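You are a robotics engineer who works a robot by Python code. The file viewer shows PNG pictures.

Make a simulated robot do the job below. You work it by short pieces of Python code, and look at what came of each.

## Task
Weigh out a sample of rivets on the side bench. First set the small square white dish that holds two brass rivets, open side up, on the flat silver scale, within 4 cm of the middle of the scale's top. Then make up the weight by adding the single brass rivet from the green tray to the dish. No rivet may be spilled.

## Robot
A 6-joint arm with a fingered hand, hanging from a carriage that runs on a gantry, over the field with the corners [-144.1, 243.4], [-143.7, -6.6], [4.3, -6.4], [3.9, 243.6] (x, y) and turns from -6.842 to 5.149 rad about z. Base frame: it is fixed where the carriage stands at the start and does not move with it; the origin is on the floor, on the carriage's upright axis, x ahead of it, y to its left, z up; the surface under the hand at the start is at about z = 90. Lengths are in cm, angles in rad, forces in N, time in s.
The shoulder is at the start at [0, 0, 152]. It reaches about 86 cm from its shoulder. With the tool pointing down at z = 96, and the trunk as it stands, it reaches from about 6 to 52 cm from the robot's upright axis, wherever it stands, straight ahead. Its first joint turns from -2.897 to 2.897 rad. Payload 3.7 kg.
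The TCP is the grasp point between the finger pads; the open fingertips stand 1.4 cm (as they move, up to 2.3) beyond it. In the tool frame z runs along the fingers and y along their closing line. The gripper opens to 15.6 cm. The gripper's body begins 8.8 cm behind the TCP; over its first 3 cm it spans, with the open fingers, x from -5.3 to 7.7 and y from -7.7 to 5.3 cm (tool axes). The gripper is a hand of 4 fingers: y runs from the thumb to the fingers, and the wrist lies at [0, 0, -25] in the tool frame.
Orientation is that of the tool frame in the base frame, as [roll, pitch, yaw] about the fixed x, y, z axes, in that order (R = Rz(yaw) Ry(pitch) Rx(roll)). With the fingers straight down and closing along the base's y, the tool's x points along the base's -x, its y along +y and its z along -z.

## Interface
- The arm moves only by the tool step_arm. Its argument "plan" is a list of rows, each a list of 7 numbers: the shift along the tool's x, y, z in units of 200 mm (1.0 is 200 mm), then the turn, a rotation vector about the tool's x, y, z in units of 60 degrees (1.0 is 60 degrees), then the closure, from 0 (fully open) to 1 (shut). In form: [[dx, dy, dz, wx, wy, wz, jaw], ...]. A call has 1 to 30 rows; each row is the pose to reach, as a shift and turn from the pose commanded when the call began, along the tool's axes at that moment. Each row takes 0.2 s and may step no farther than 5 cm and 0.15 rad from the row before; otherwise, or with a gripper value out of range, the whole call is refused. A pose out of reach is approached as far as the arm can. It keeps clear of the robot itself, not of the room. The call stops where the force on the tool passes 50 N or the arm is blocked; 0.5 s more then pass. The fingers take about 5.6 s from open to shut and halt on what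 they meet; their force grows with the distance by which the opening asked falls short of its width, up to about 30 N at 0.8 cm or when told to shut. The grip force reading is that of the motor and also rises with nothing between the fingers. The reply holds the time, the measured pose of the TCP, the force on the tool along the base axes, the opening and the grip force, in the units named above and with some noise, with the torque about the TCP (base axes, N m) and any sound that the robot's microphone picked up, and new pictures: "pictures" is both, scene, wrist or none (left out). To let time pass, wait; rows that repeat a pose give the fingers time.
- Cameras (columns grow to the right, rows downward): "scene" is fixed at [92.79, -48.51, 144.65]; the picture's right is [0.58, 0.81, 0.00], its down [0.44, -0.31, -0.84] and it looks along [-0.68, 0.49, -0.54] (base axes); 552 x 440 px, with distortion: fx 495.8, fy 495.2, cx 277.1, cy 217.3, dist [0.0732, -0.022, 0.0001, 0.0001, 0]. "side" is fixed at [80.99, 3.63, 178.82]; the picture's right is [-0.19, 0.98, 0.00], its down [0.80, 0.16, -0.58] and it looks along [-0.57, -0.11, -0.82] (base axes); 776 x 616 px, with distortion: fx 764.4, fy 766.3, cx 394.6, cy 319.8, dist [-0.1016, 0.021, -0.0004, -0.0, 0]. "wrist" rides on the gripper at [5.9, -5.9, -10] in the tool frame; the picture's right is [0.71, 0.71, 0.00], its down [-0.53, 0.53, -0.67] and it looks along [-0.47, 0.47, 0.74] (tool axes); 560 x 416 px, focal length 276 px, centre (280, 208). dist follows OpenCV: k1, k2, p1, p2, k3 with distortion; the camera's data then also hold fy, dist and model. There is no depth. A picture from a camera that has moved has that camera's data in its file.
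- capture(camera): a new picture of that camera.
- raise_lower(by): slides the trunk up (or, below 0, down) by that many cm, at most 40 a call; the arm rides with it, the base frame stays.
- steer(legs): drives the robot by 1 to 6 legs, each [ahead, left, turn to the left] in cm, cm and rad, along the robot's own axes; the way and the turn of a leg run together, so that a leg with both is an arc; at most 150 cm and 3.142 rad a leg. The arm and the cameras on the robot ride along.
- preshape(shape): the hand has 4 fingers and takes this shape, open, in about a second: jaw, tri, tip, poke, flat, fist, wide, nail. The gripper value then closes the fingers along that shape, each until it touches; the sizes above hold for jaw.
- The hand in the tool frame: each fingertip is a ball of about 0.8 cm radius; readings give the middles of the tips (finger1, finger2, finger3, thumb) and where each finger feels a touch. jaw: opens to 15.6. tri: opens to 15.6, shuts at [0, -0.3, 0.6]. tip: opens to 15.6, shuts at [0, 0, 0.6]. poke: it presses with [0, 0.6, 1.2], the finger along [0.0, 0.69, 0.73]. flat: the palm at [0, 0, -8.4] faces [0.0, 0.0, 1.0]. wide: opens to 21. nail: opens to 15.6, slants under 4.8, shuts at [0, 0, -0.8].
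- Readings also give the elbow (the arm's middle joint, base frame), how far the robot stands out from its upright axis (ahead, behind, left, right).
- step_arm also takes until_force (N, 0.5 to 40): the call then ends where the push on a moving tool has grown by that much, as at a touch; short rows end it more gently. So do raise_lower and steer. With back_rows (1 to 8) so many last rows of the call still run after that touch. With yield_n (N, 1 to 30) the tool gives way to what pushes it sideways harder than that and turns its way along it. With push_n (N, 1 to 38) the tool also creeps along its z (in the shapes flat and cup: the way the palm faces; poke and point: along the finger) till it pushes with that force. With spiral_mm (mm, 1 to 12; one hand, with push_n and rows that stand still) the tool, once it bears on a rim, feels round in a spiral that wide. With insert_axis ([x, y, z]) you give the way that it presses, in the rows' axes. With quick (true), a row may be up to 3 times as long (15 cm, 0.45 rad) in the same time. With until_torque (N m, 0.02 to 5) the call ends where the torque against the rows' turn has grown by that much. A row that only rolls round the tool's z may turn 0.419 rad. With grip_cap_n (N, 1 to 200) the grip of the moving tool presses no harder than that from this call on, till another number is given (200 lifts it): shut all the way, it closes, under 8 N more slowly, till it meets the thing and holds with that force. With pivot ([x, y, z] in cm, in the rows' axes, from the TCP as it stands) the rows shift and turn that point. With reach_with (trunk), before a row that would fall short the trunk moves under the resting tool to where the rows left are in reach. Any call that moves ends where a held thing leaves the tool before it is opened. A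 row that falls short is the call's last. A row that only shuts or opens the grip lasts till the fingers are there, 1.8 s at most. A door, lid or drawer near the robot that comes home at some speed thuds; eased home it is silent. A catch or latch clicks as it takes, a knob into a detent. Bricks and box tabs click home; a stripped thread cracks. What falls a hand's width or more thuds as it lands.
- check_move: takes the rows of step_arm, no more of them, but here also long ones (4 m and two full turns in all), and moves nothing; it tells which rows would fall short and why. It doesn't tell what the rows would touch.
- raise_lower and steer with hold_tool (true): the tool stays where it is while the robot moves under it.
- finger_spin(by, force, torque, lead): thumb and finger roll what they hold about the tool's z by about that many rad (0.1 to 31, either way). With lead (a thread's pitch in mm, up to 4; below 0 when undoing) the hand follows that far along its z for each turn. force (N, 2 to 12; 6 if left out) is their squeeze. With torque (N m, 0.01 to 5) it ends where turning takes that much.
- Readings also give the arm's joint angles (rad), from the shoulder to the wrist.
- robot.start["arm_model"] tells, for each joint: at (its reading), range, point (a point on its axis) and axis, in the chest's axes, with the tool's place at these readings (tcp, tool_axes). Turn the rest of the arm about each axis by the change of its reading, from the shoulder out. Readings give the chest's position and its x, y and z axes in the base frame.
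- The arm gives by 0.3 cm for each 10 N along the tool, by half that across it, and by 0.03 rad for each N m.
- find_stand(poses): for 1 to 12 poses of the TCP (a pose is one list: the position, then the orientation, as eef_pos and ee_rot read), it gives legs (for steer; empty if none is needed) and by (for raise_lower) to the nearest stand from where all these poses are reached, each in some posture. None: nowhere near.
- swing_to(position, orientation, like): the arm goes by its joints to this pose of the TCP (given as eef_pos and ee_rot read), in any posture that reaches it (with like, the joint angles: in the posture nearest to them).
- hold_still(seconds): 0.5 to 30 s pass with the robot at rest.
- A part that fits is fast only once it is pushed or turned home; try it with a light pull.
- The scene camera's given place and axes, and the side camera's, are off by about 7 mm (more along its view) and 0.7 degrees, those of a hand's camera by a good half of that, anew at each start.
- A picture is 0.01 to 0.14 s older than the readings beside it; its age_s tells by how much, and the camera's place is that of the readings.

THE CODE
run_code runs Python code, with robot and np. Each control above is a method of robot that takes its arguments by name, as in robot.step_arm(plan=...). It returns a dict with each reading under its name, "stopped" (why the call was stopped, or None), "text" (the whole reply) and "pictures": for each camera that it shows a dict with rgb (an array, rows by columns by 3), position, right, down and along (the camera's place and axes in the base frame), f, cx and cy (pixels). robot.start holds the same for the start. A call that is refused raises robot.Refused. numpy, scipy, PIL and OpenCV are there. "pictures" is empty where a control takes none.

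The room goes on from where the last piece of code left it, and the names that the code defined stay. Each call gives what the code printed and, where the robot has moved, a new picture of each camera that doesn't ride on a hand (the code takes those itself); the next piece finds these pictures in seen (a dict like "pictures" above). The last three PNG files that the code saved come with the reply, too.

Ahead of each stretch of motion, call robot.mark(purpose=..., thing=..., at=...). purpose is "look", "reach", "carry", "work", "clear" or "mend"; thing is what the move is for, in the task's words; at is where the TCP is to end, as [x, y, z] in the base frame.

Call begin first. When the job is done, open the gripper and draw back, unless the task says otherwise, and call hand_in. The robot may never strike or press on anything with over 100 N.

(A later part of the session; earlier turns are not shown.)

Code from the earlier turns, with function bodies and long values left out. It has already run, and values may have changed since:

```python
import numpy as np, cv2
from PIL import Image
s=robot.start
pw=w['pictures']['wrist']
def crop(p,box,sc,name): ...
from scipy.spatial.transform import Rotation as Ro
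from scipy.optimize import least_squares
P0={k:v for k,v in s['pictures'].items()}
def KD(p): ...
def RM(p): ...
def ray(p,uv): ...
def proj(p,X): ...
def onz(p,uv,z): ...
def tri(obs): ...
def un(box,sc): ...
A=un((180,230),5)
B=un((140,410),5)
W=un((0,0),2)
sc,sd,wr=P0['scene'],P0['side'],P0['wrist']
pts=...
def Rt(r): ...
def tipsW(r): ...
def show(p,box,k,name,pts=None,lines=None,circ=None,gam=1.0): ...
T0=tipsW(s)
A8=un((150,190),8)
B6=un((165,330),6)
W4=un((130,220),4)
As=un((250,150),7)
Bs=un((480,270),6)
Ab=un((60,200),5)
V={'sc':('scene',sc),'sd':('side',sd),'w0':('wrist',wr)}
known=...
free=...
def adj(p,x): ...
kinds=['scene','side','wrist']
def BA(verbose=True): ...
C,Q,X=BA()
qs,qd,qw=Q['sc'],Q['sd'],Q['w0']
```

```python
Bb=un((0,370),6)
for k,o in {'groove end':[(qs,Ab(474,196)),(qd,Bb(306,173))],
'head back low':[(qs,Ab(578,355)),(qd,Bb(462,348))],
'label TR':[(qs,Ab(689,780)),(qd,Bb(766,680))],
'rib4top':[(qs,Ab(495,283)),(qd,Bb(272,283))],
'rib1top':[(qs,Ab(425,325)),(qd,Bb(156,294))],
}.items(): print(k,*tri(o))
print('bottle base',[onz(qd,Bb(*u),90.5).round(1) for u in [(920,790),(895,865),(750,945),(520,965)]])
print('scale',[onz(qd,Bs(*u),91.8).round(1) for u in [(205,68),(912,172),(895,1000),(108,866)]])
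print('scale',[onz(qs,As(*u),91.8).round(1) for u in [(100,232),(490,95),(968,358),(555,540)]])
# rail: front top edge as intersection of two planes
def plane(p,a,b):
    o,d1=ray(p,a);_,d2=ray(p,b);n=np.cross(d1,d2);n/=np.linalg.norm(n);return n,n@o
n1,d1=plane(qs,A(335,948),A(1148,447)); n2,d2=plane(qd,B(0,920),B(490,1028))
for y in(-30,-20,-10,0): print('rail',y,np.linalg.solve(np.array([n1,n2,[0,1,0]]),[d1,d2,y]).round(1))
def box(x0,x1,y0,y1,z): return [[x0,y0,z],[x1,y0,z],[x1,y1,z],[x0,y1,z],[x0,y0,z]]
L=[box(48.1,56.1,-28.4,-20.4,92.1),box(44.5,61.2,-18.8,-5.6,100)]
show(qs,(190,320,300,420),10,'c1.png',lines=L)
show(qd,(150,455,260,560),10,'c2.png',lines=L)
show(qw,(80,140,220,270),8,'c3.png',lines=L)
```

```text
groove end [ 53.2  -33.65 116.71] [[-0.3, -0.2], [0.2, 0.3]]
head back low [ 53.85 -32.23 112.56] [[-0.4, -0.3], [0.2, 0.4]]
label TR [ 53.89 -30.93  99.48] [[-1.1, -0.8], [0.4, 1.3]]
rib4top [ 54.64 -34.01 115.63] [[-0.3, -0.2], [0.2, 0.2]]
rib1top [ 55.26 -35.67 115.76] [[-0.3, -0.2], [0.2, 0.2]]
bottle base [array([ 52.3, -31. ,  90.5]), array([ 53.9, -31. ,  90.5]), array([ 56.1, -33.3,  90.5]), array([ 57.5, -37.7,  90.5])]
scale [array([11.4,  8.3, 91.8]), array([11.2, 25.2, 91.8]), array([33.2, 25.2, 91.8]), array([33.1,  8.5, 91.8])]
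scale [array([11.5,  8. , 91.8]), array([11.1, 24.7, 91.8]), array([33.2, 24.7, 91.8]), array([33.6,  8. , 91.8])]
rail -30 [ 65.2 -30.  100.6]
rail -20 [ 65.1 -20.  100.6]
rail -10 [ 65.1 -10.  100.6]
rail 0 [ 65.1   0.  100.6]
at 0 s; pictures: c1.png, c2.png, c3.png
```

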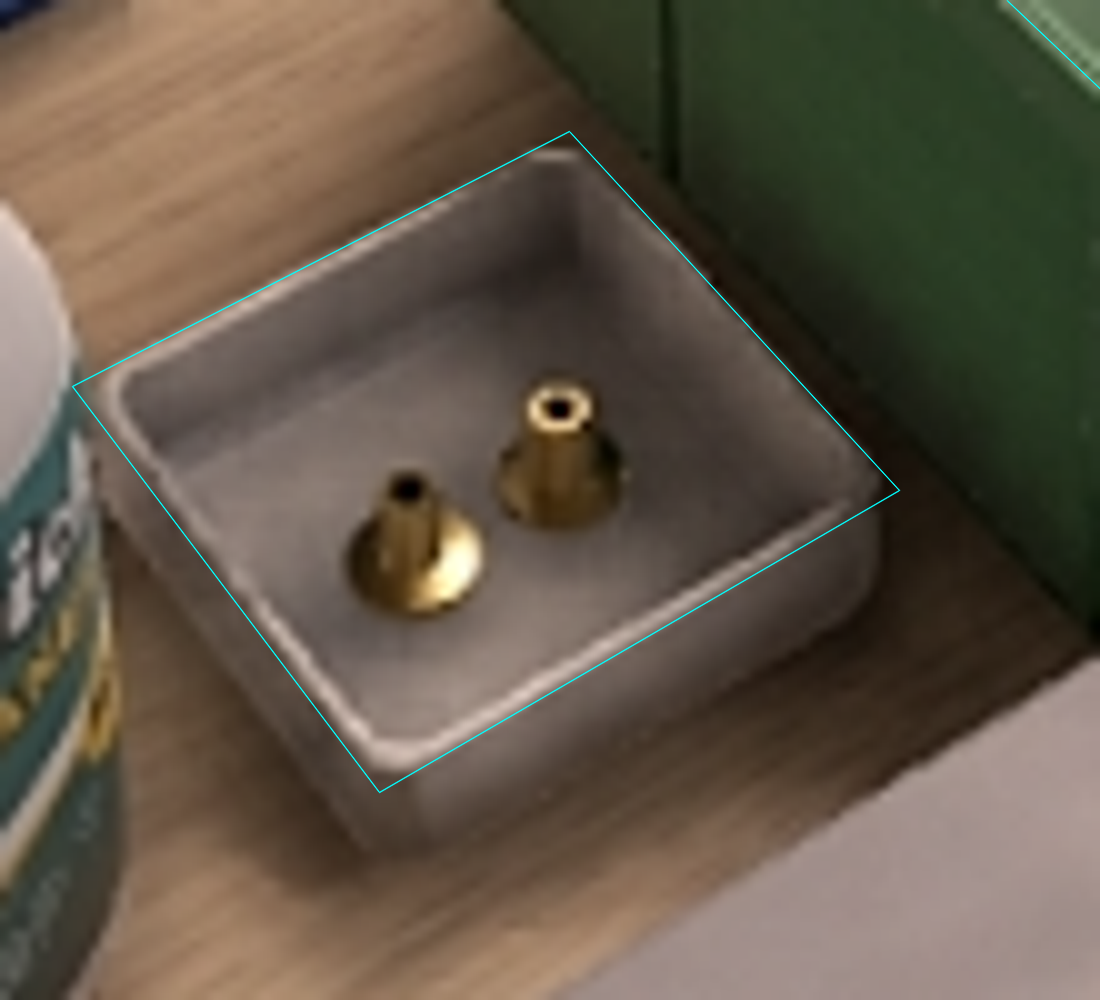

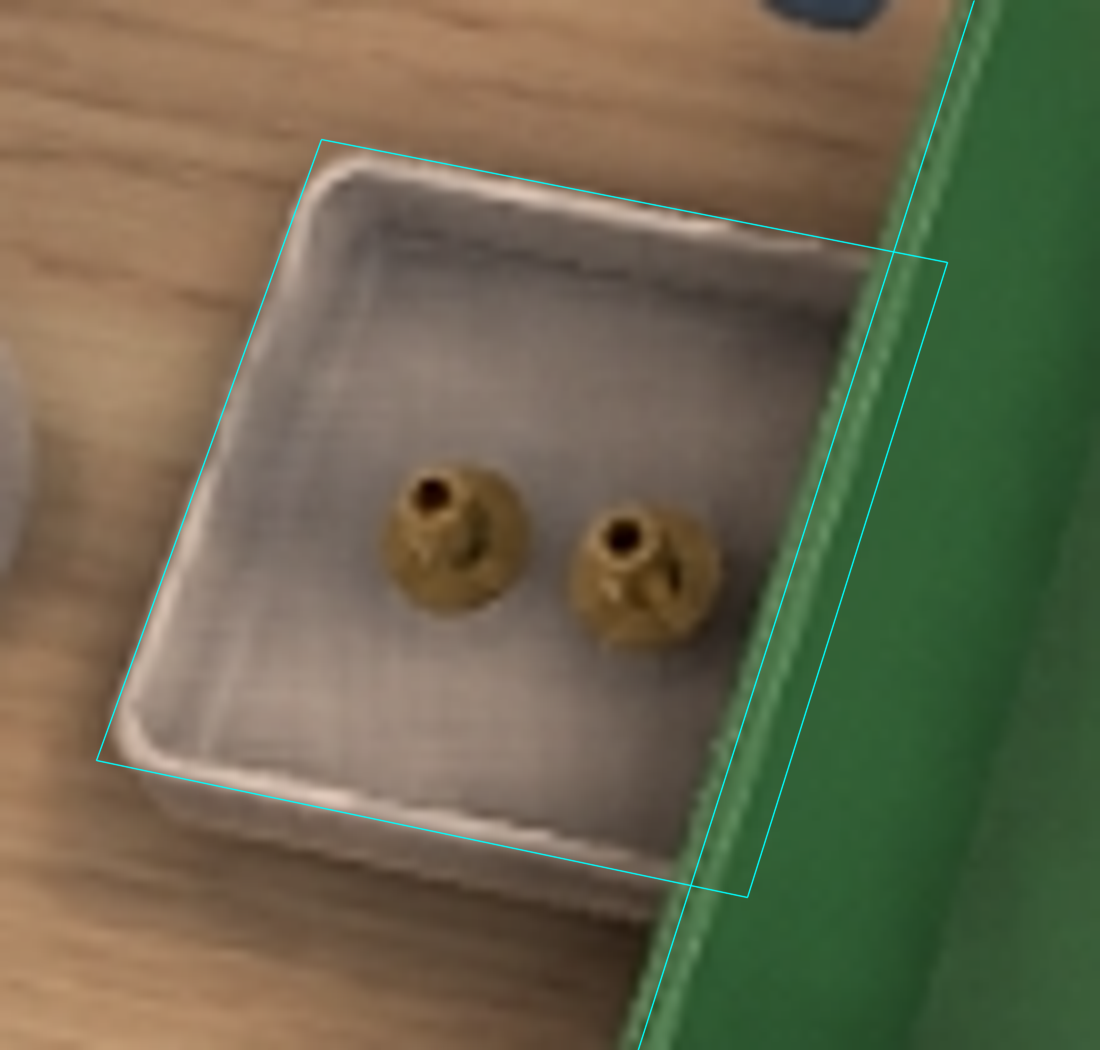

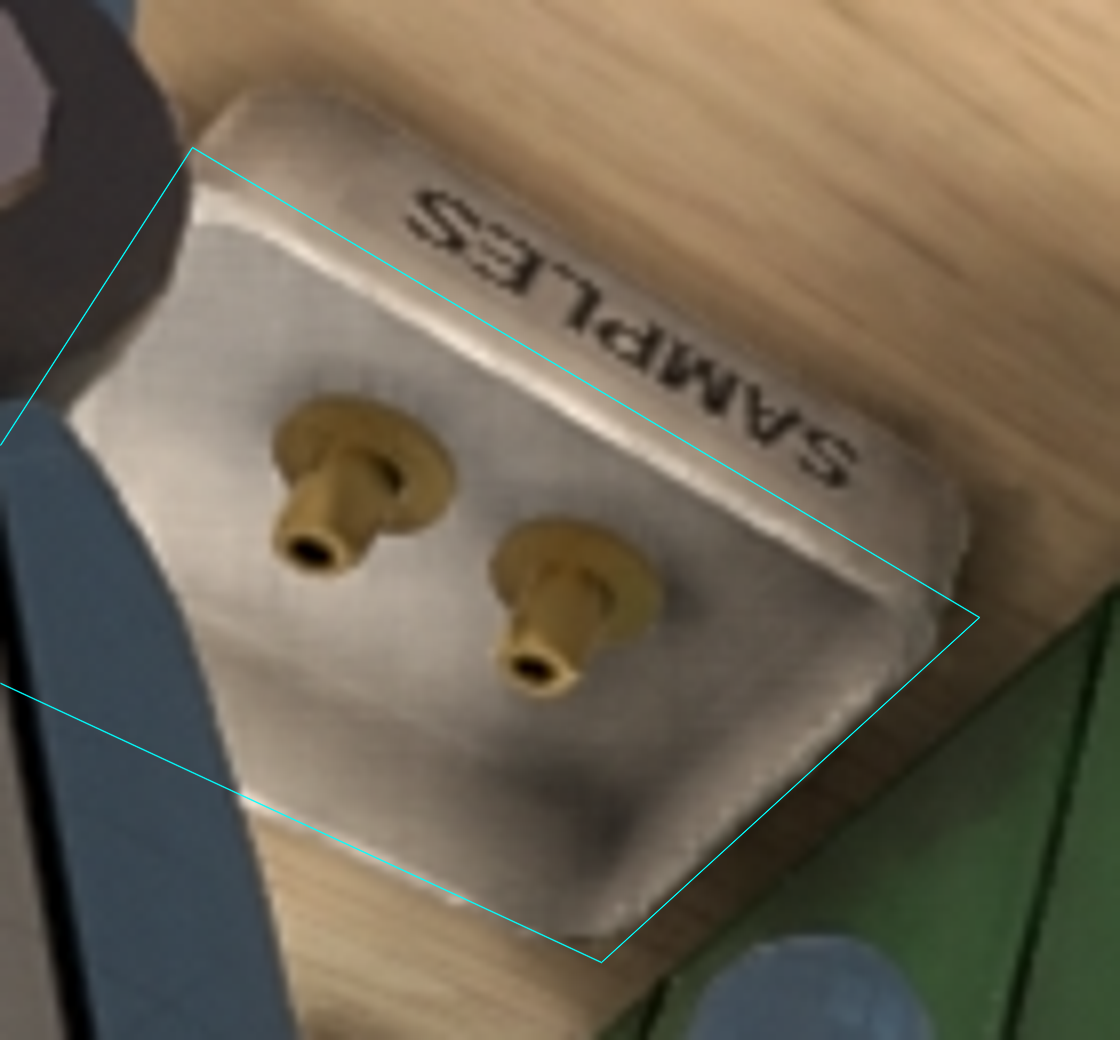

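```python
for k,o in {'j2':[(qs,A8(788,282)),(qd,B6(843,292))],'j3':[(qs,A8(836,398)),(qd,B6(916,381))],'base3':[(qs,A8(540,290)),(qd,B6(388,280))],
 'lipL':[(qs,A(392,280)),(qw,W4(503,32))],'lipR':[(qd,B(1120,228)),(qw,W4(918,300))]}.items():
    Xk,e=tri(o);print(k,Xk,e,'tool',((Xk-s['eef_pos'])@Rt(s)).round(2))
R0=np.diag([-1.,1,-1]); Rg=Ro.from_euler('z',-np.pi/4).as_matrix()@R0
def sm(t): t=np.clip(t,0,1); return t*t*(3-2*t)
def rows(p0,Rc,path):
    out=[]
    for p,R,j in path:
        d=Rc.T@(np.array(p)-p0)/20; w=Ro.from_matrix(Rc.T@R).as_rotvec()/(np.pi/3)
        out.append([float(v) for v in (*d,*w,j)])
    return out
def rep(r):
    for k in ('stopped','t','eef_pos','ee_rot','contact_force','wrist_torque','finger_gap','grip_force','fingertips','joint angles','chest position'): print(k,r.get(k))
    for k in r:
        if k not in s: print(k,r[k])
p0=np.array(s['eef_pos']); p1=np.array([48.45,-24.4,103.6]); N=24; cj=1-2.8/15.6
path=[]
for i in range(1,N+1):
    t=i/N; u=sm((t-.04)/.96)
    p=p0+(p1-p0)*u; p[2]=p0[2]+(p1[2]-p0[2])*sm(t/.42)
    path.append((p,Ro.from_euler('z',-np.pi/4*u).as_matrix()@R0,cj))
plan1=rows(p0,R0,path)
print(robot.check_move(plan=plan1)['text'])
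boxes={'trayL':(43.4,61.2,-18.9,-18.3,90,100),'trayR':(43.4,61.2,-6.1,-5.5,90,100),'trayB':(60.6,61.3,-18.9,-5.5,90,100),'lip':(43.3,43.9,-18.9,-5.5,90,96),'bottle':(50,58,-42,-30.6,90,104),'head':(51.5,58,-42,-31.8,104,117),'stamp':(32.8,35.8,-14.7,-11.7,90,97.5),'red':(43.4,61.2,-3,10.5,90,100)}
def dbox(P,b):
    lo=np.array(b[0::2]);hi=np.array(b[1::2]);return np.linalg.norm(np.maximum(np.maximum(lo-P,P-hi),0),axis=1)
def handpts(p,R,r):
    zt=-9+np.sqrt(10.4**2-(r-4.7)**2);Pn=[];rad=[]
    for a in np.arange(4)*np.pi/2:
        for f in np.linspace(0,1,12):
            rr=4.2+(r-4.2)*f+.7*np.sin(np.pi*f); Pn.append([rr*np.cos(a),rr*np.sin(a),-9+(zt+9)*f]);rad.append(1.0 if f<1 else .85)
    Pn+=[[0,0,-13],[6.2,-6.2,-10.7],[0,0,-19],[0,0,-25]];rad+=[5.0,2.2,3.8,3.8]
    return p+np.array(Pn)@R.T,np.array(rad)
for lag in(0,2):
  cl={k:9 for k in boxes}
  for i,(p,R,j) in enumerate(path):
    r=max(2.2,8.6-7.8*max(0,i+1-lag)*.2/5.6);Pn,rad=handpts(p,R,r)
    for k,b in boxes.items(): cl[k]=min(cl[k],round(float((dbox(Pn,b)-rad).min()),2))
  print(cl)
```

```text
j2 [ 39.17 -14.01 103.52] [[-0.3, -0.2], [0.1, 0.3]] tool [-0.68  7.14 -4.71]
j3 [ 39.05 -12.89 100.33] [[-0.2, -0.1], [0.1, 0.2]] tool [-0.56  8.26 -1.52]
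base3 [ 42.79 -21.09 107.86] [[0.4, 0.3], [-0.2, -0.7]] tool [-4.3   0.07 -9.05]
lipL [ 44.14 -16.76  95.11] [[-6.0, 6.4], [10.5, 14.3]] tool [-5.65  4.39  3.7 ]
lipR [43.35 -6.47 95.5 ] [[1.1, -1.2], [-2.2, -0.3]] tool [-4.85 14.68  3.32]
every row is in reach
fingertips at the last pose, as now bent (base frame): [[42.3, -18.4, 103.0], [54.5, -18.4, 103.0], [54.5, -30.5, 103.0], [42.3, -30.5, 103.0]]
{'trayL': 1.25, 'trayR': 7.47, 'trayB': 9, 'lip': 3.43, 'bottle': 3.02, 'head': 3.0, 'stamp': 1.93, 'red': 9}
{'trayL': 1.25, 'trayR': 7.21, 'trayB': 9, 'lip': 3.68, 'bottle': 2.73, 'head': 3.0, 'stamp': 1.96, 'red': 9}
at 0 s; pictures: scene, side
```

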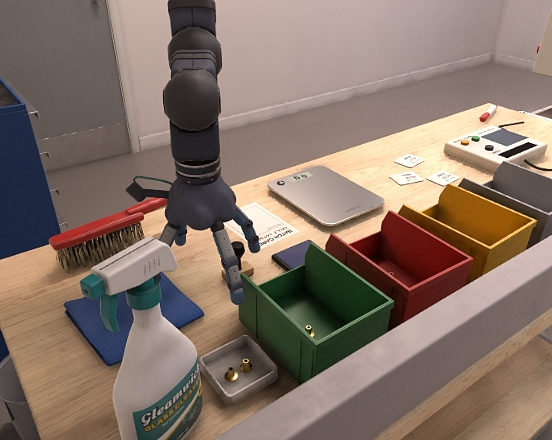

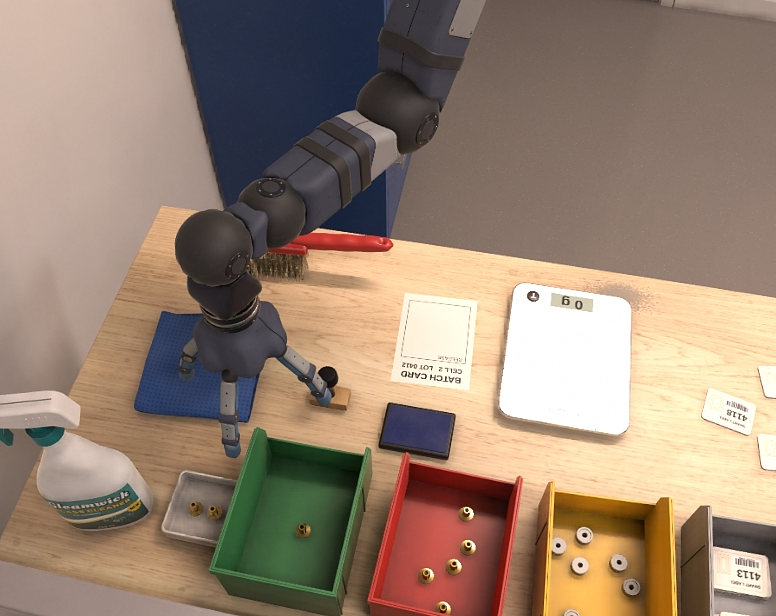

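```python
robot.mark(purpose='reach',thing='small square white dish',at=[48.45,-24.4,92.3])
r1=robot.step_arm(plan=plan1,pictures='wrist'); rep(r1)
pc=p1.copy()
w1=r1['pictures']['wrist']; q1=adj(w1,C['wrist'])
L=[box(48.3,56.1,-28.3,-20.5,92.3),box(44.5,61.2,-18.8,-5.6,100)]
T1=tipsW(r1);print(T1)
show(q1,(0,0,560,416),2,'w1.png',pts=np.array([X['riv1top'],X['riv2top'],X['riv3top']]),lines=L,circ=[(t,.8) for t in T1])
```

```text
stopped None
t 5.3
eef_pos [48.44, -24.23, 103.62]
ee_rot [-3.14, -0.002, 2.36]
contact_force [-0.5, 0.3, 0.5]
wrist_torque [-0.01, -0.01, -0.05]
finger_gap 2.77
grip_force 0.0
fingertips [[2.05, -0.02, 0.67], [0.03, 2.08, 0.65], [-2.1, -0.04, 0.58], [-0.07, -2.21, 0.66]]
joint angles [0.489, 0.846, 0.0, 0.724, -0.162, -1.574, -1.115]
chest position [0.0, -0.19, 152.02]
joints allow a turn about the tool's z of [4.538, -1.92]
[[ 46.96913724 -22.79997019 102.95413404]
 [ 49.88222215 -22.73231547 102.96674941]
 [ 49.90091103 -25.73748995 103.0358656 ]
 [ 46.93126719 -25.84776945 102.96338191]]
at 5 s; pictures: scene, side, w1.png
```

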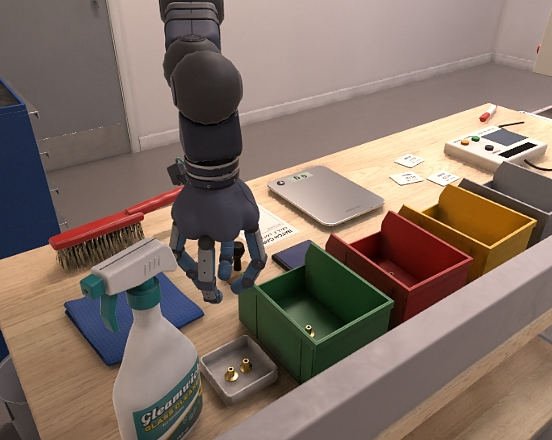

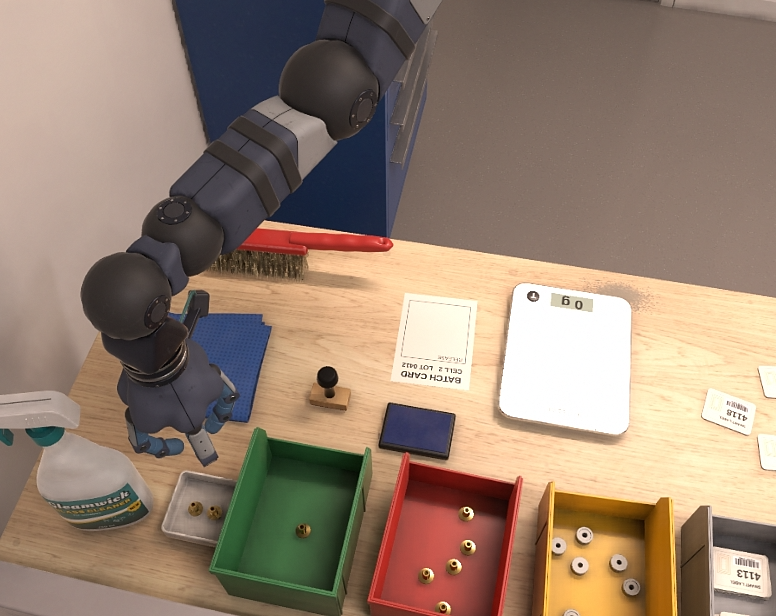

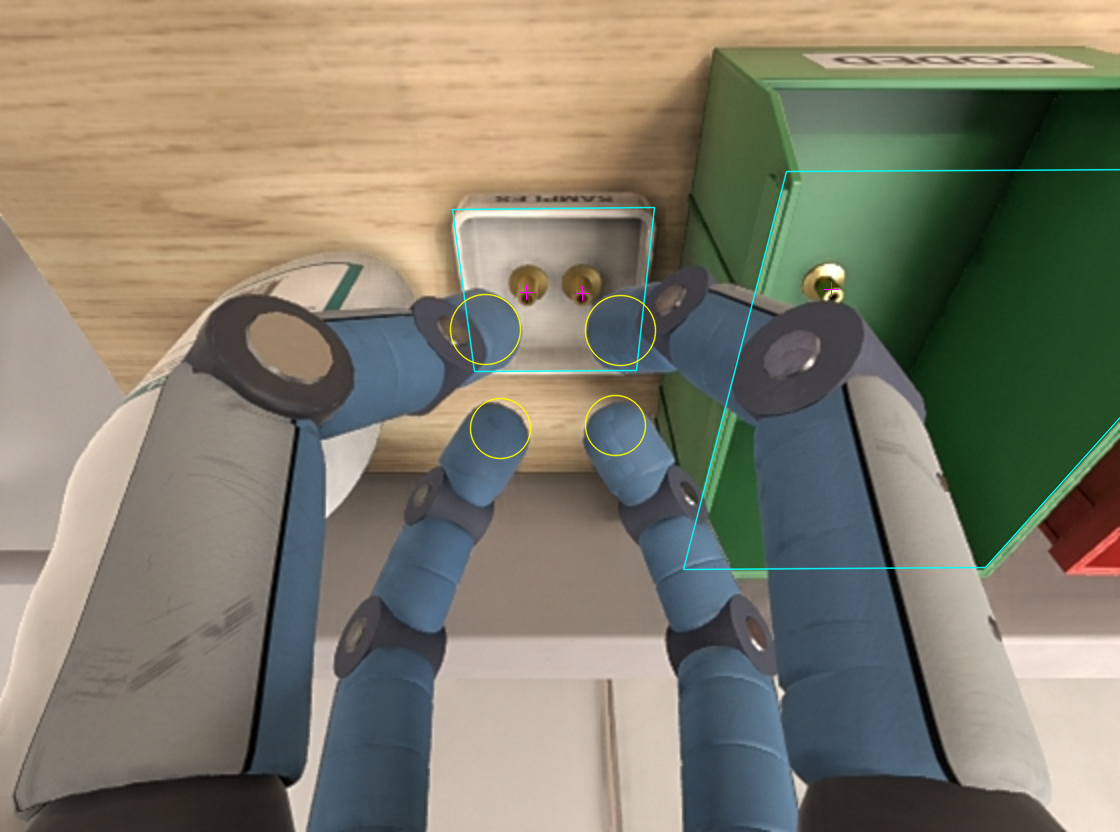

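```python
S1=dict(seen)
show(q1,(215,85,435,200),6,'c1.png',pts=np.array([X['riv1top'],X['riv2top'],X['riv3top']]))
show(adj(S1['scene'],C['scene']),(155,190,285,320),8,'c2.png',circ=[(t,.8) for t in T1],gam=.75)
show(adj(S1['side'],C['side']),(105,350,255,480),8,'c3.png',circ=[(t,.8) for t in T1],gam=.75)
print(w1['position'],w1['along'],w1['right'])
for i in range(3):
    c=robot.capture(camera='wrist');print(c['pictures']['wrist']['position'],c['pictures']['wrist']['along'])
print(c['text'])
```

```text
[ 40.08 -24.3  113.65] [ 0.6669  0.0022 -0.7452] [-4.3e-03  1.0e+00 -8.0e-04]
[ 40.08 -24.3  113.65] [ 0.6669  0.0022 -0.7452]
[ 40.08 -24.3  113.65] [ 0.6669  0.0022 -0.7452]
[ 40.08 -24.3  113.65] [ 0.6669  0.0022 -0.7452]
taken
at 5 s; pictures: c1.png, c2.png, c3.png
```

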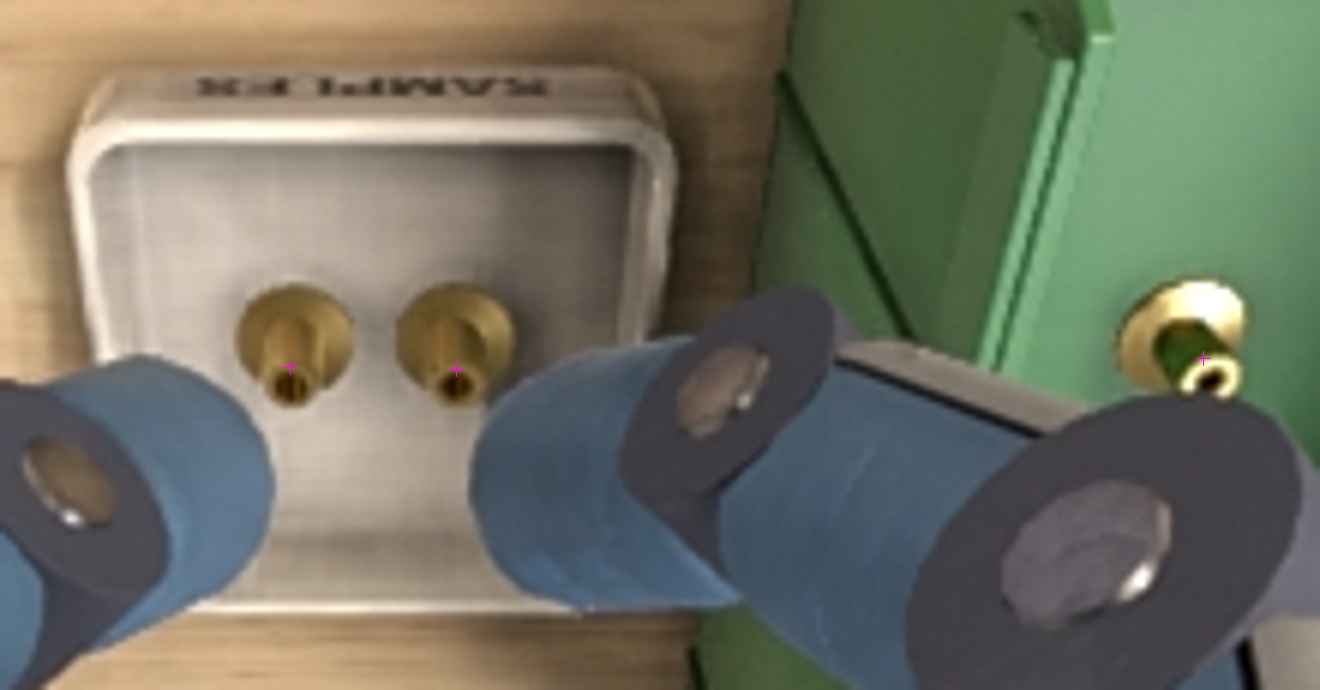

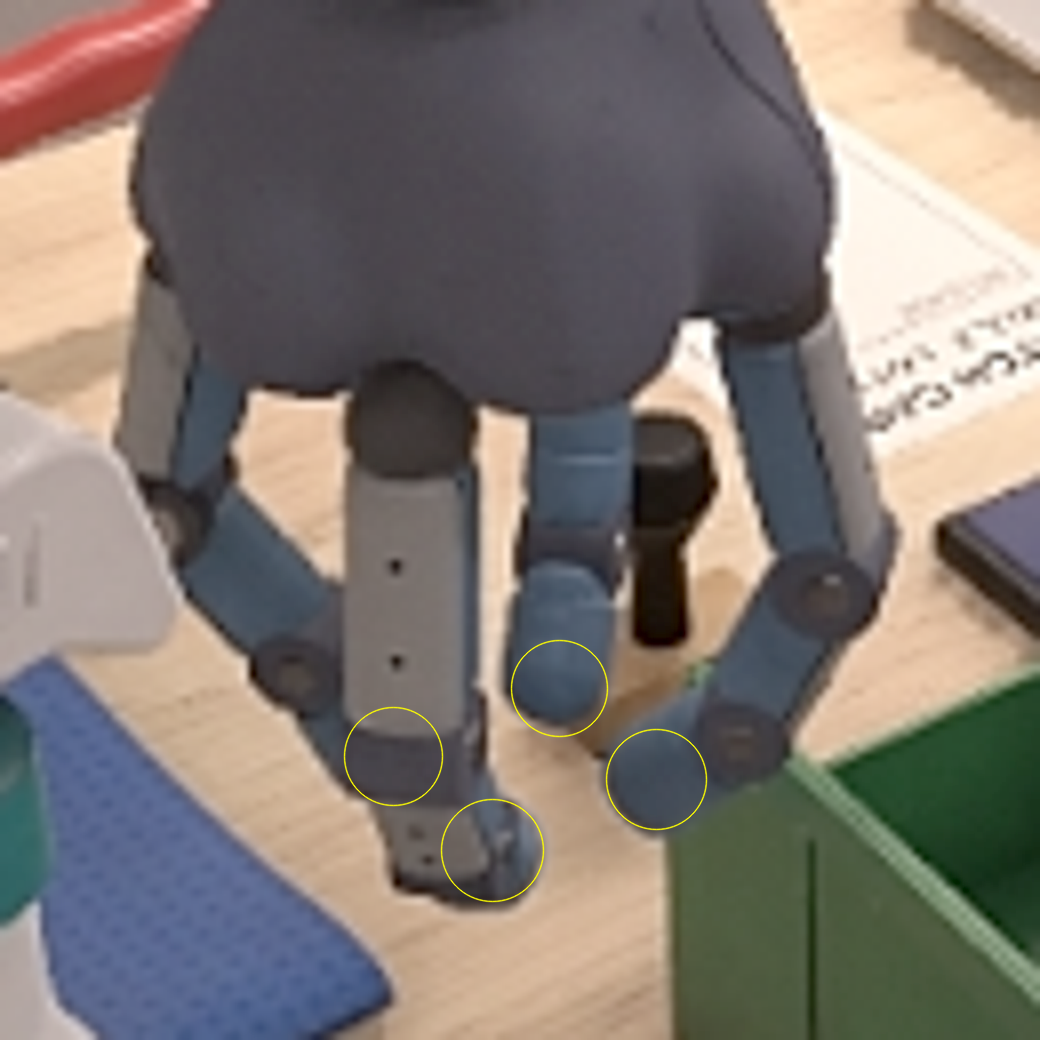

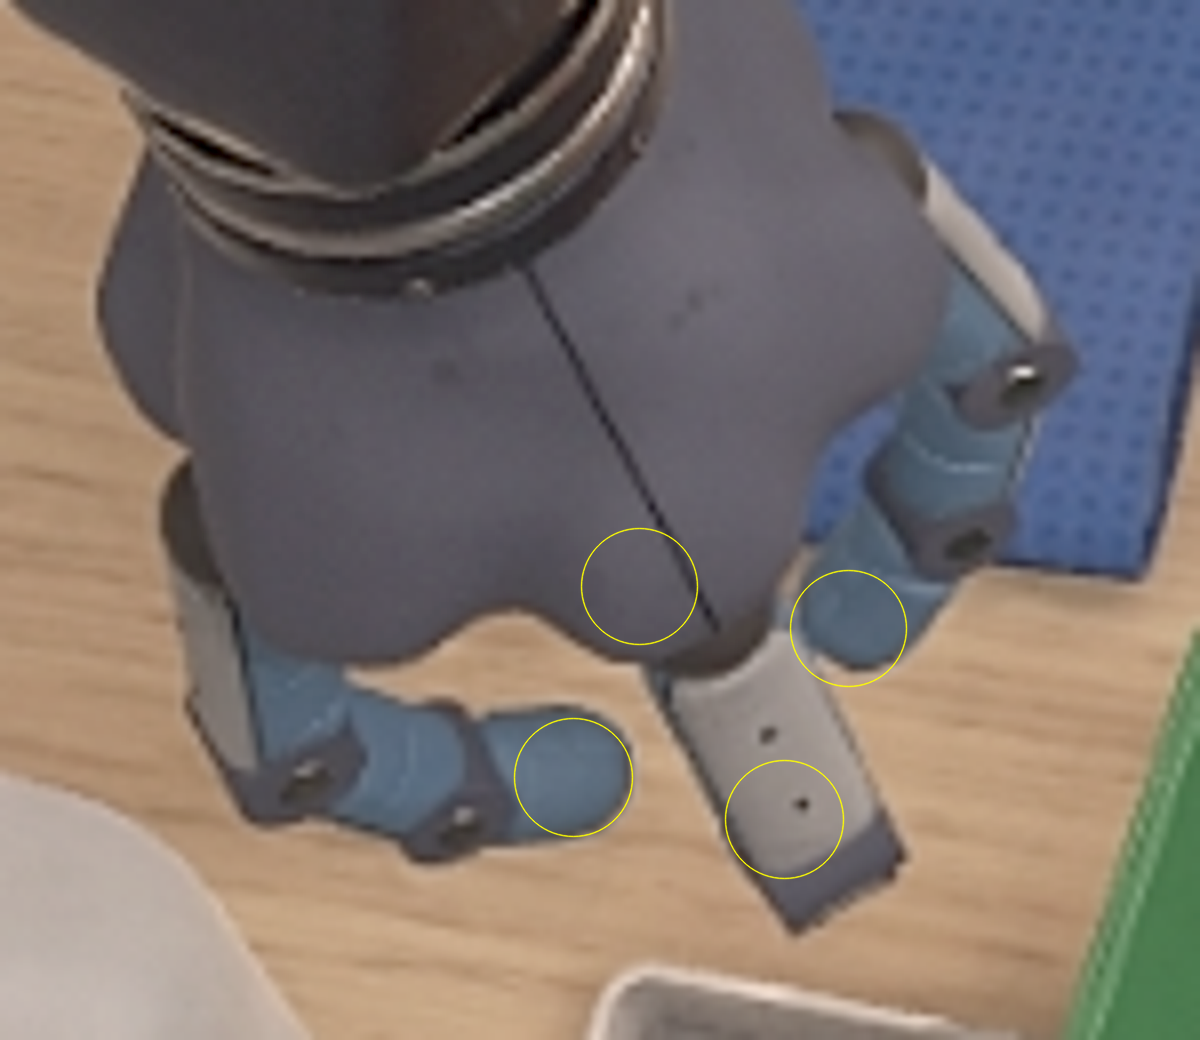

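```python
W6=un((215,85),6);A1=un((155,190),8);B1=un((105,350),8)
V['w1']=('wrist',w1)
free['riv1top'].append(('w1',W6(290,386)));free['riv2top'].append(('w1',W6(457,386)));free['riv3top'].append(('w1',W6(1211,379)))
free['riv1fl'].append(('w1',W6(295,339)));free['riv2fl'].append(('w1',W6(456,338)));free['riv3fl'].append(('w1',W6(1182,335)))
free['trayFLbot'].append(('w1',W(714,48)));free['trayFLtop'].append(('w1',W6(1095,38)))
known+=[('sc',A1(560,679),T1[0]),('sc',A1(657,779),T1[1]),('sd',B1(573,766),T1[2]),('sd',B1(857,612),T1[0]),('w1',W(498,431),T1[2]),('w1',W(613,430),T1[1])]
C,Q,X=BA()
qs,qd,qw,q1=Q['sc'],Q['sd'],Q['w0'],Q['w1']
A10=un((190,320),10);B10=un((150,455),10);W8=un((80,140),8)
def line(pl,ax,val):
    e=np.zeros(3);e[ax]=100
    M=np.array([p[0] for p in pl]+[e]);b=np.array([p[1] for p in pl]+[100*val]);x=np.linalg.lstsq(M,b,rcond=None)[0];return x.round(2),(M@x-b).round(2)
front=[plane(qs,A10(150,354),A10(450,203)),plane(qd,B10(420,171),B10(700,227)),plane(qw,W8(300,252),W8(780,538)),plane(q1,W6(160,130),W6(590,130))]
back=[plane(qs,A10(450,733),A10(750,562)),plane(qd,B10(220,775),B10(560,843)),plane(qw,W8(260,803),W8(450,895)),plane(q1,W6(250,606),W6(520,606))]
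left=[plane(qs,A10(140,440),A10(340,706)),plane(qd,B10(290,260),B10(140,660)),plane(q1,W6(80,190),W6(102,350))]
right=[plane(qs,A10(610,185),A10(850,450)),plane(qw,W8(880,690),W8(640,905)),plane(q1,W6(666,180),W6(648,330))]
for y in(-27,-22): print('front',*line(front,1,y),'back',*line(back,1,y))
print('left',*line(left,0,51),'right',*line(right,0,51))
```

```text
scene [ 0.497 -0.162  0.463  0.008  0.01  -0.004]
side [ 0.658 -0.122  0.573 -0.01   0.003 -0.   ]
wrist [ 0.186 -0.116  0.111 -0.    -0.004  0.004]
riv1top [ 52.27 -25.62  91.93] [[-0.2, 0.2], [-0.0, 0.1], [-0.3, 0.4], [0.4, -0.8]]
riv2top [ 52.31 -23.19  91.93] [[0.1, -0.2], [-0.0, 0.2], [-0.5, -0.0], [0.3, -0.4]]
riv3top [ 52.26 -12.18  91.8 ] [[0.0, 0.2], [0.2, -0.0], [-0.2, 0.6], [-0.1, -0.5]]
riv1fl [ 52.34 -25.64  90.61] [[-0.3, -0.4], [-0.4, 0.2], [0.3, -0.3], [0.1, 0.4]]
riv2fl [ 52.32 -23.21  90.66] [[0.0, -0.3], [-0.1, 0.1], [0.4, -0.4], [-0.2, 0.6]]
riv3fl [ 52.25 -12.12  90.46] [[0.2, 0.1], [-1.6, 0.3], [0.1, -0.6]]
trayFLtop [ 44.65 -18.61 100.01] [[-0.0, -0.4], [0.4, 0.0], [0.2, 0.0], [-0.3, 0.1]]
trayFRtop [ 44.58  -5.69 100.05] [[0.0, 0.0], [-0.0, -0.0]]
trayBLtop [ 61.4  -18.84 100.02] [[0.1, 0.0], [-0.0, -0.1]]
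trayBRtop [ 61.3   -5.42 100.02] [[0.1, 0.0], [-0.0, -0.1]]
trayBRtopin [ 60.9   -5.89 100.01] [[0.5, 0.2], [0.1, -0.5], [-0.2, -0.1]]
trayFLbot [ 43.4  -18.71  90.09] [[0.1, -0.3], [0.3, -0.1], [-0.2, 0.2]]
cloth [ 39.8  -22.8   90.64] [[0.4, -0.1], [-0.8, 0.1], [0.2, -0.1]]
tare [13.49 11.3  91.79] [[0.2, 0.1], [-0.1, -0.1]]
lcd1 [12.36 13.88 91.7 ] [[-0.2, -0.2], [0.1, 0.2]]
lcd2 [12.38 19.78 91.81] [[-0.2, -0.1], [0.0, 0.1]]
lcd3 [14.53 19.85 91.68] [[0.0, 0.0], [-0.0, -0.0]]
lcd4 [14.52 13.93 91.63] [[-0.1, -0.1], [0.0, 0.1]]
card1 [14.23  3.62 89.74] [[-0.0, -0.0], [0.0, 0.0]]
card2 [28.93  4.57 89.5 ] [[-0.1, -0.1], [0.0, 0.1]]
stampknob [ 34.31 -13.16  96.59] [[-0.2, 0.9], [-0.1, 0.2], [0.2, 0.1]]
[('sc', [0.4, 0.7]), ('sc', [0.2, 0.1]), ('sc', [-0.2, -0.1]), ('sd', [1.1, -1.0]), ('sd', [-0.1, -1.1]), ('sd', [0.2, -1.2]), ('w0', [0.1, -0.1]), ('w0', [-1.0, 0.9]), ('sc', [-0.3, 0.8]), ('sc', [-0.3, -0.3]), ('sd', [0.4, 0.5]), ('sd', [-1.0, 1.2]), ('w1', [0.4, 0.3]), ('w1', [0.7, -0.4])]
front [ 48.46 -27.    92.25] [-0.02  0.02 -0.02  0.01 -0.  ] back [ 56.13 -27.    92.2 ] [ 0.02 -0.01  0.04 -0.03  0.  ]
front [ 48.47 -22.    92.24] [-0.04  0.04 -0.03  0.02 -0.  ] back [ 56.13 -22.    92.24] [-0.03  0.03  0.   -0.01 -0.  ]
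left [ 51.   -28.24  92.27] [ 0.01  0.03 -0.04  0.  ] right [ 51.   -20.55  92.16] [ 0.01 -0.01  0.   -0.  ]
at 5 s; pictures: none, as the robot has not moved
```

```python
r2=robot.raise_lower(by=-9.5); rep(r2)
w2=robot.capture(camera='wrist')['pictures']['wrist']; q2=adj(w2,C['wrist'])
L=[box(48.46,56.13,-28.24,-20.55,92.24)]
T2=tipsW(r2);print(T2)
show(q2,(0,0,560,416),2,'w2.png',pts=np.array([X['riv1top'],X['riv2top']]),lines=L,circ=[(t,.8) for t in T2])
```

```text
stopped None
t 7.0
eef_pos [48.36, -24.54, 94.25]
ee_rot [3.142, -0.002, 2.36]
contact_force [0.0, 0.7, -0.1]
wrist_torque [0.0, 0.02, -0.02]
finger_gap 2.77
grip_force 0.1
fingertips [[2.05, -0.02, 0.67], [0.03, 2.08, 0.65], [-2.1, -0.04, 0.58], [-0.07, -2.21, 0.66]]
joint angles [0.489, 0.848, 0.0, 0.719, -0.162, -1.571, -1.117]
chest position [-0.04, 0.02, 142.51]
[[ 46.8896966  -23.10940649  93.58410954]
 [ 49.80277009 -23.04177033  93.59921408]
 [ 49.8213952  -26.04700195  93.6658175 ]
 [ 46.85181269 -26.15721235  93.59076161]]
at 7 s; pictures: scene, side, w2.png
```

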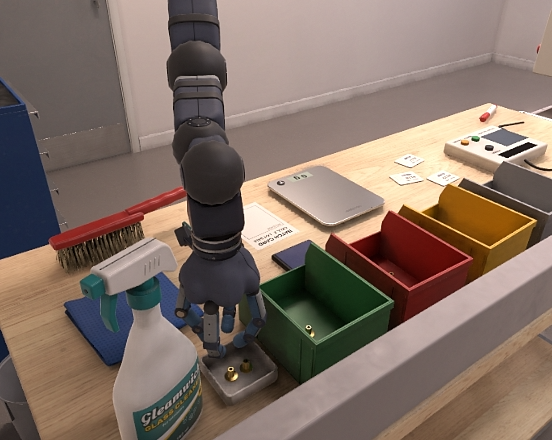

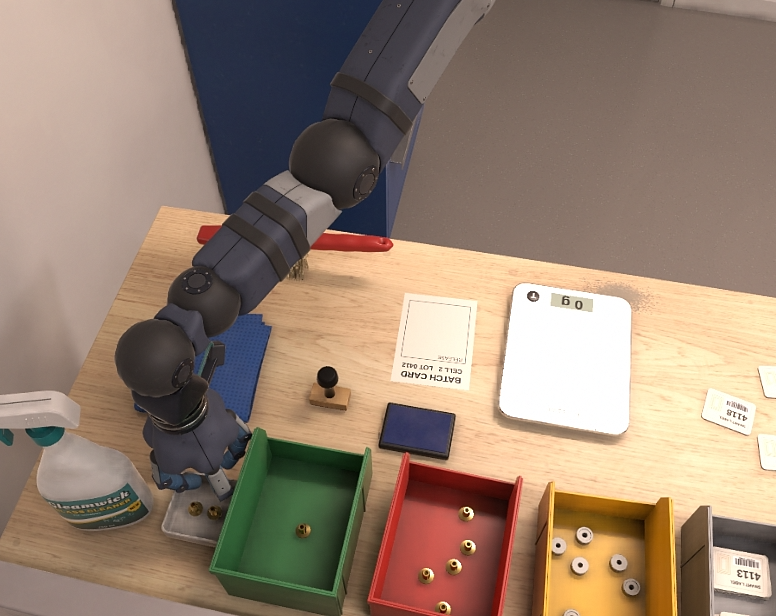

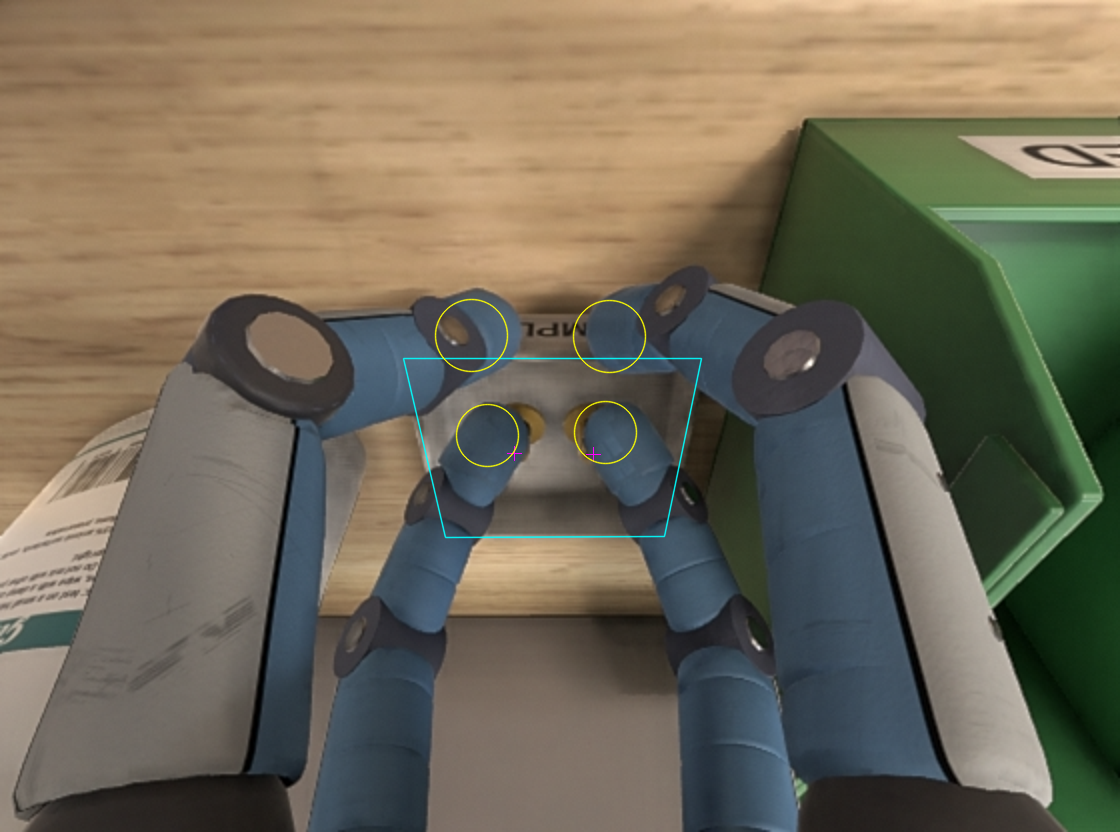

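```python
Mc=np.array([[.7071,.7071,0],[-.526,.526,-.6684],[-.4726,.4726,.7438]])
def tcp_from_cam(w):
    R=RM(w).T@Mc; u,_,vt=np.linalg.svd(R);R=u@vt
    return np.array(w['position'])-R@np.array([5.9,-5.9,-10]),R
for w_ in(wr,w1,w2):
    t_,R_=tcp_from_cam(w_);print(t_.round(2),Ro.from_matrix(R_).as_euler('xyz').round(4))
pc,_=tcp_from_cam(w2)
pg=np.array([48.44,-24.4,92.1])
path=[]
for i in range(1,6):
    t=i/5;p=pc+(pg-pc)*sm(t*2);p[2]=pc[2]+(pg[2]-pc[2])*sm(t);path.append((p,Rg,1-2.4/15.6))
plan=rows(pc,Rg,path)
ck=robot.check_move(plan=plan)['text'];print(ck)
if ck.startswith('every'):
    r3=robot.step_arm(plan=plan,until_force=4,pictures='wrist');rep(r3)
    w3=r3['pictures']['wrist'];q3=adj(w3,C['wrist']);print(tcp_from_cam(w3)[0])
    show(q3,(160,110,400,310),5,'w3.png',pts=np.array([X['riv1top'],X['riv2top']]),lines=L,gam=.8)
```

```text
[ 38.42 -21.13  98.71] [ 3.1411e+00 -5.0000e-04  3.1415e+00]
[ 48.4  -24.27 103.63] [-3.1396e+00 -8.0000e-04  2.3605e+00]
[ 48.43 -24.31  93.98] [ 3.1410e+00 -2.6000e-03  2.3605e+00]
every row is in reach
fingertips at the last pose, as now bent (base frame): [[46.9, -23.0, 91.6], [49.9, -23.0, 91.6], [49.9, -26.0, 91.6], [46.9, -26.1, 91.6]]
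stopped None
t 8.3
eef_pos [48.39, -24.48, 92.18]
ee_rot [-3.14, -0.002, 2.36]
contact_force [0.7, 0.3, -0.1]
wrist_torque [0.03, -0.04, 0.0]
finger_gap 2.34
grip_force 0.1
fingertips [[1.93, 0.04, 0.61], [0.02, 2.01, 0.59], [-1.96, 0.06, 0.59], [0.0, -2.02, 0.57]]
joint angles [0.468, 0.874, 0.0, 0.593, 0.005, -1.47, -1.264]
chest position [-0.04, 0.02, 142.5]
joints allow a turn about the tool's z of [4.363, -1.745]
[ 48.32552649 -24.48494267  92.09820053]
at 8 s; pictures: scene, side, w3.png
```

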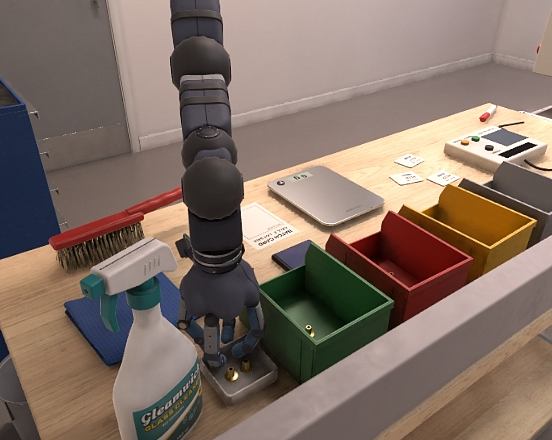

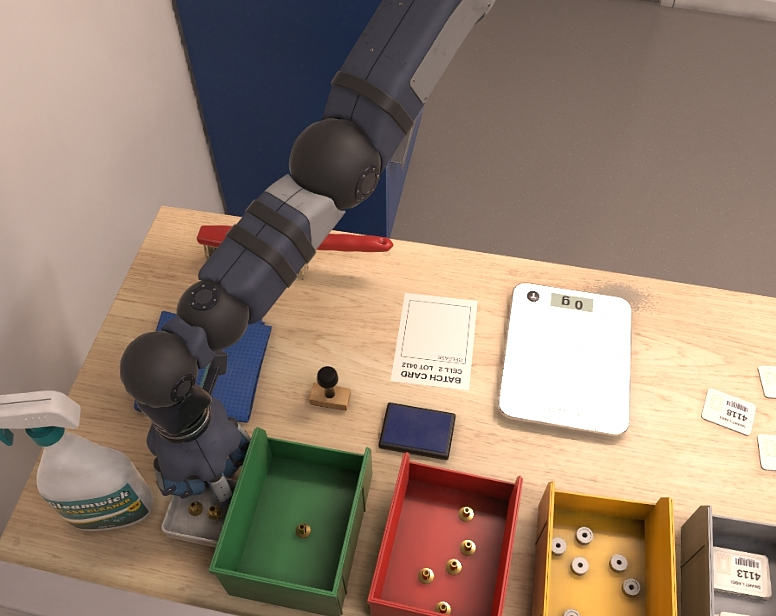

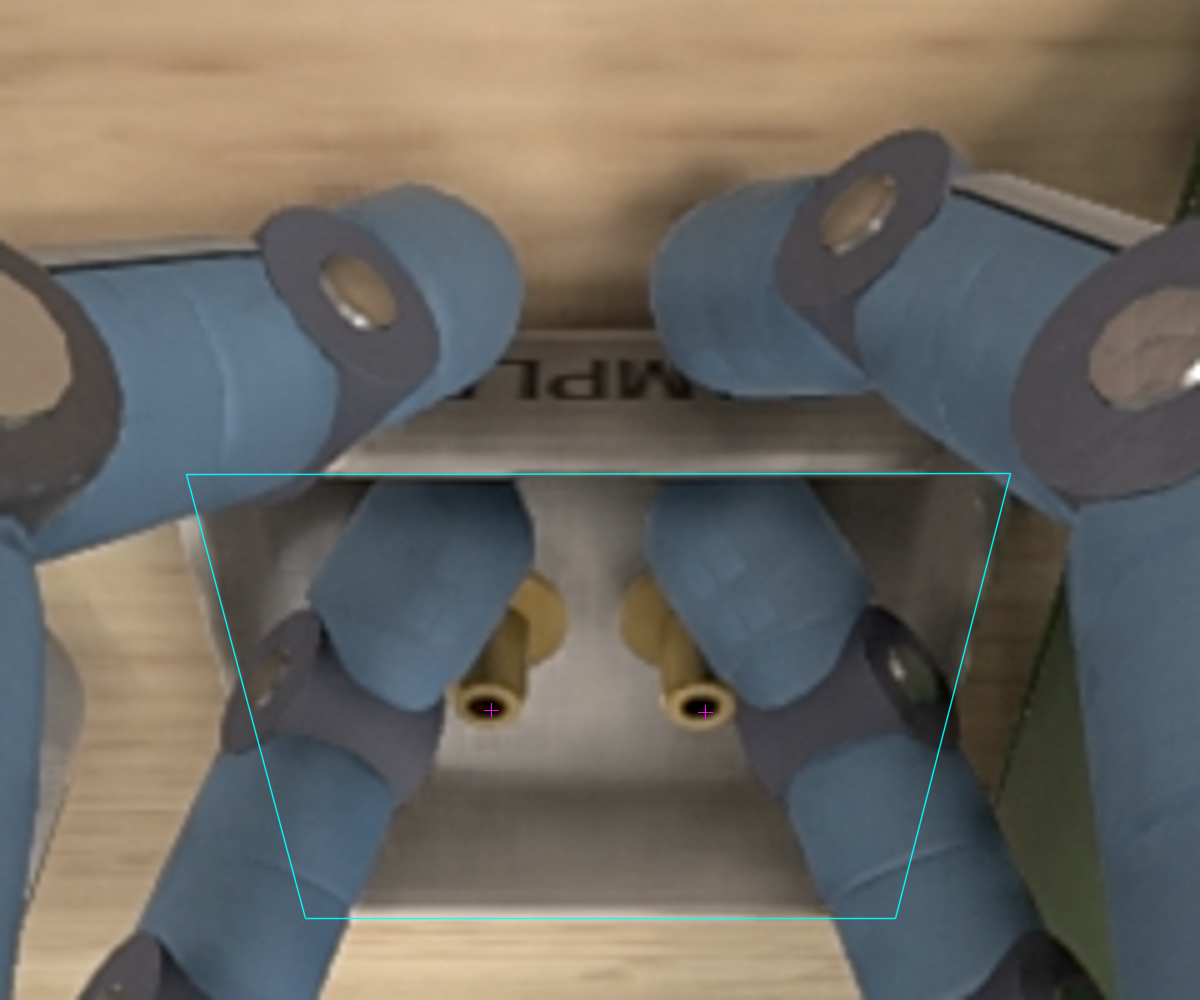

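```python
r4=robot.step_arm(plan=[[0,0,0,0,0,0,1.0]]*2,grip_cap_n=18,pictures='wrist');rep(r4)
w4=r4['pictures']['wrist'];q4=adj(w4,C['wrist']);print(tcp_from_cam(w4)[0]);print((np.array(r4['fingertips'])@Rg.T).round(2))
show(q4,(160,110,400,310),5,'w4.png',pts=np.array([X['riv1top'],X['riv2top']]),lines=L,gam=.8)
print(r4['text'])
```

```text
stopped None
t 9.9
eef_pos [48.37, -24.47, 92.16]
ee_rot [-3.14, -0.002, 2.36]
contact_force [-0.1, -0.3, -0.1]
wrist_torque [0.0, 0.01, 0.04]
finger_gap 0.51
grip_force 17.9
fingertips [[0.77, -0.02, 0.49], [-0.06, 0.88, 0.52], [-0.9, 0.13, 0.53], [0.03, -0.94, 0.47]]
joint angles [0.468, 0.874, 0.0, 0.593, 0.009, -1.471, -1.265]
chest position [-0.04, 0.02, 142.5]
mean force [-0.15, -0.04, 0.2]
touch [[0.51, 0.05, 0.5], [0.05, 0.43, 0.45], [-0.52, -0.08, 0.51], [-0.09, -0.48, 0.45]]
joints allow a turn about the tool's z of [4.363, -1.745]
[ 48.31305327 -24.4739526   92.07612598]
[[-0.56  0.53 -0.49]
 [ 0.66  0.58 -0.52]
 [ 0.73 -0.54 -0.53]
 [-0.69 -0.64 -0.47]]
t: 9.9
eef_pos: [48.37, -24.47, 92.16]
ee_rot: [-3.14, -0.002, 2.36]
contact_force: [-0.1, -0.3, -0.1]
mean force: [-0.15, -0.04, 0.2]
wrist_torque: [0.0, 0.01, 0.04]
finger_gap: 0.51
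grip_force: 17.9
shape: jaw
fingertips: [[0.77, -0.02, 0.49], [-0.06, 0.88, 0.52], [-0.9, 0.13, 0.53], [0.03, -0.94, 0.47]]
touch: [[0.51, 0.05, 0.5], [0.05, 0.43, 0.45], [-0.52, -0.08, 0.51], [-0.09, -0.48, 0.45]]
joint angles: [0.468, 0.874, 0.0, 0.593, 0.009, -1.471, -1.265]
elbow: [25.52, -12.6, 123.69]
joints allow a turn about the tool's z of: [4.363, -1.745]
trunk travel left (down, up): [-49.2, 18.7]
robot x, y, heading: [-0.17, -0.19, -0.003]
stands out: [54.0, 9.4, 9.4, 30.0]
chest position: [-0.04, 0.02, 142.5]
chest axes: [[1.0, 0.0, 0.0], [0.0, 1.0, 0.0], [0.0, 0.0, 1.0]]
at 10 s; pictures: scene, side, w4.png
```

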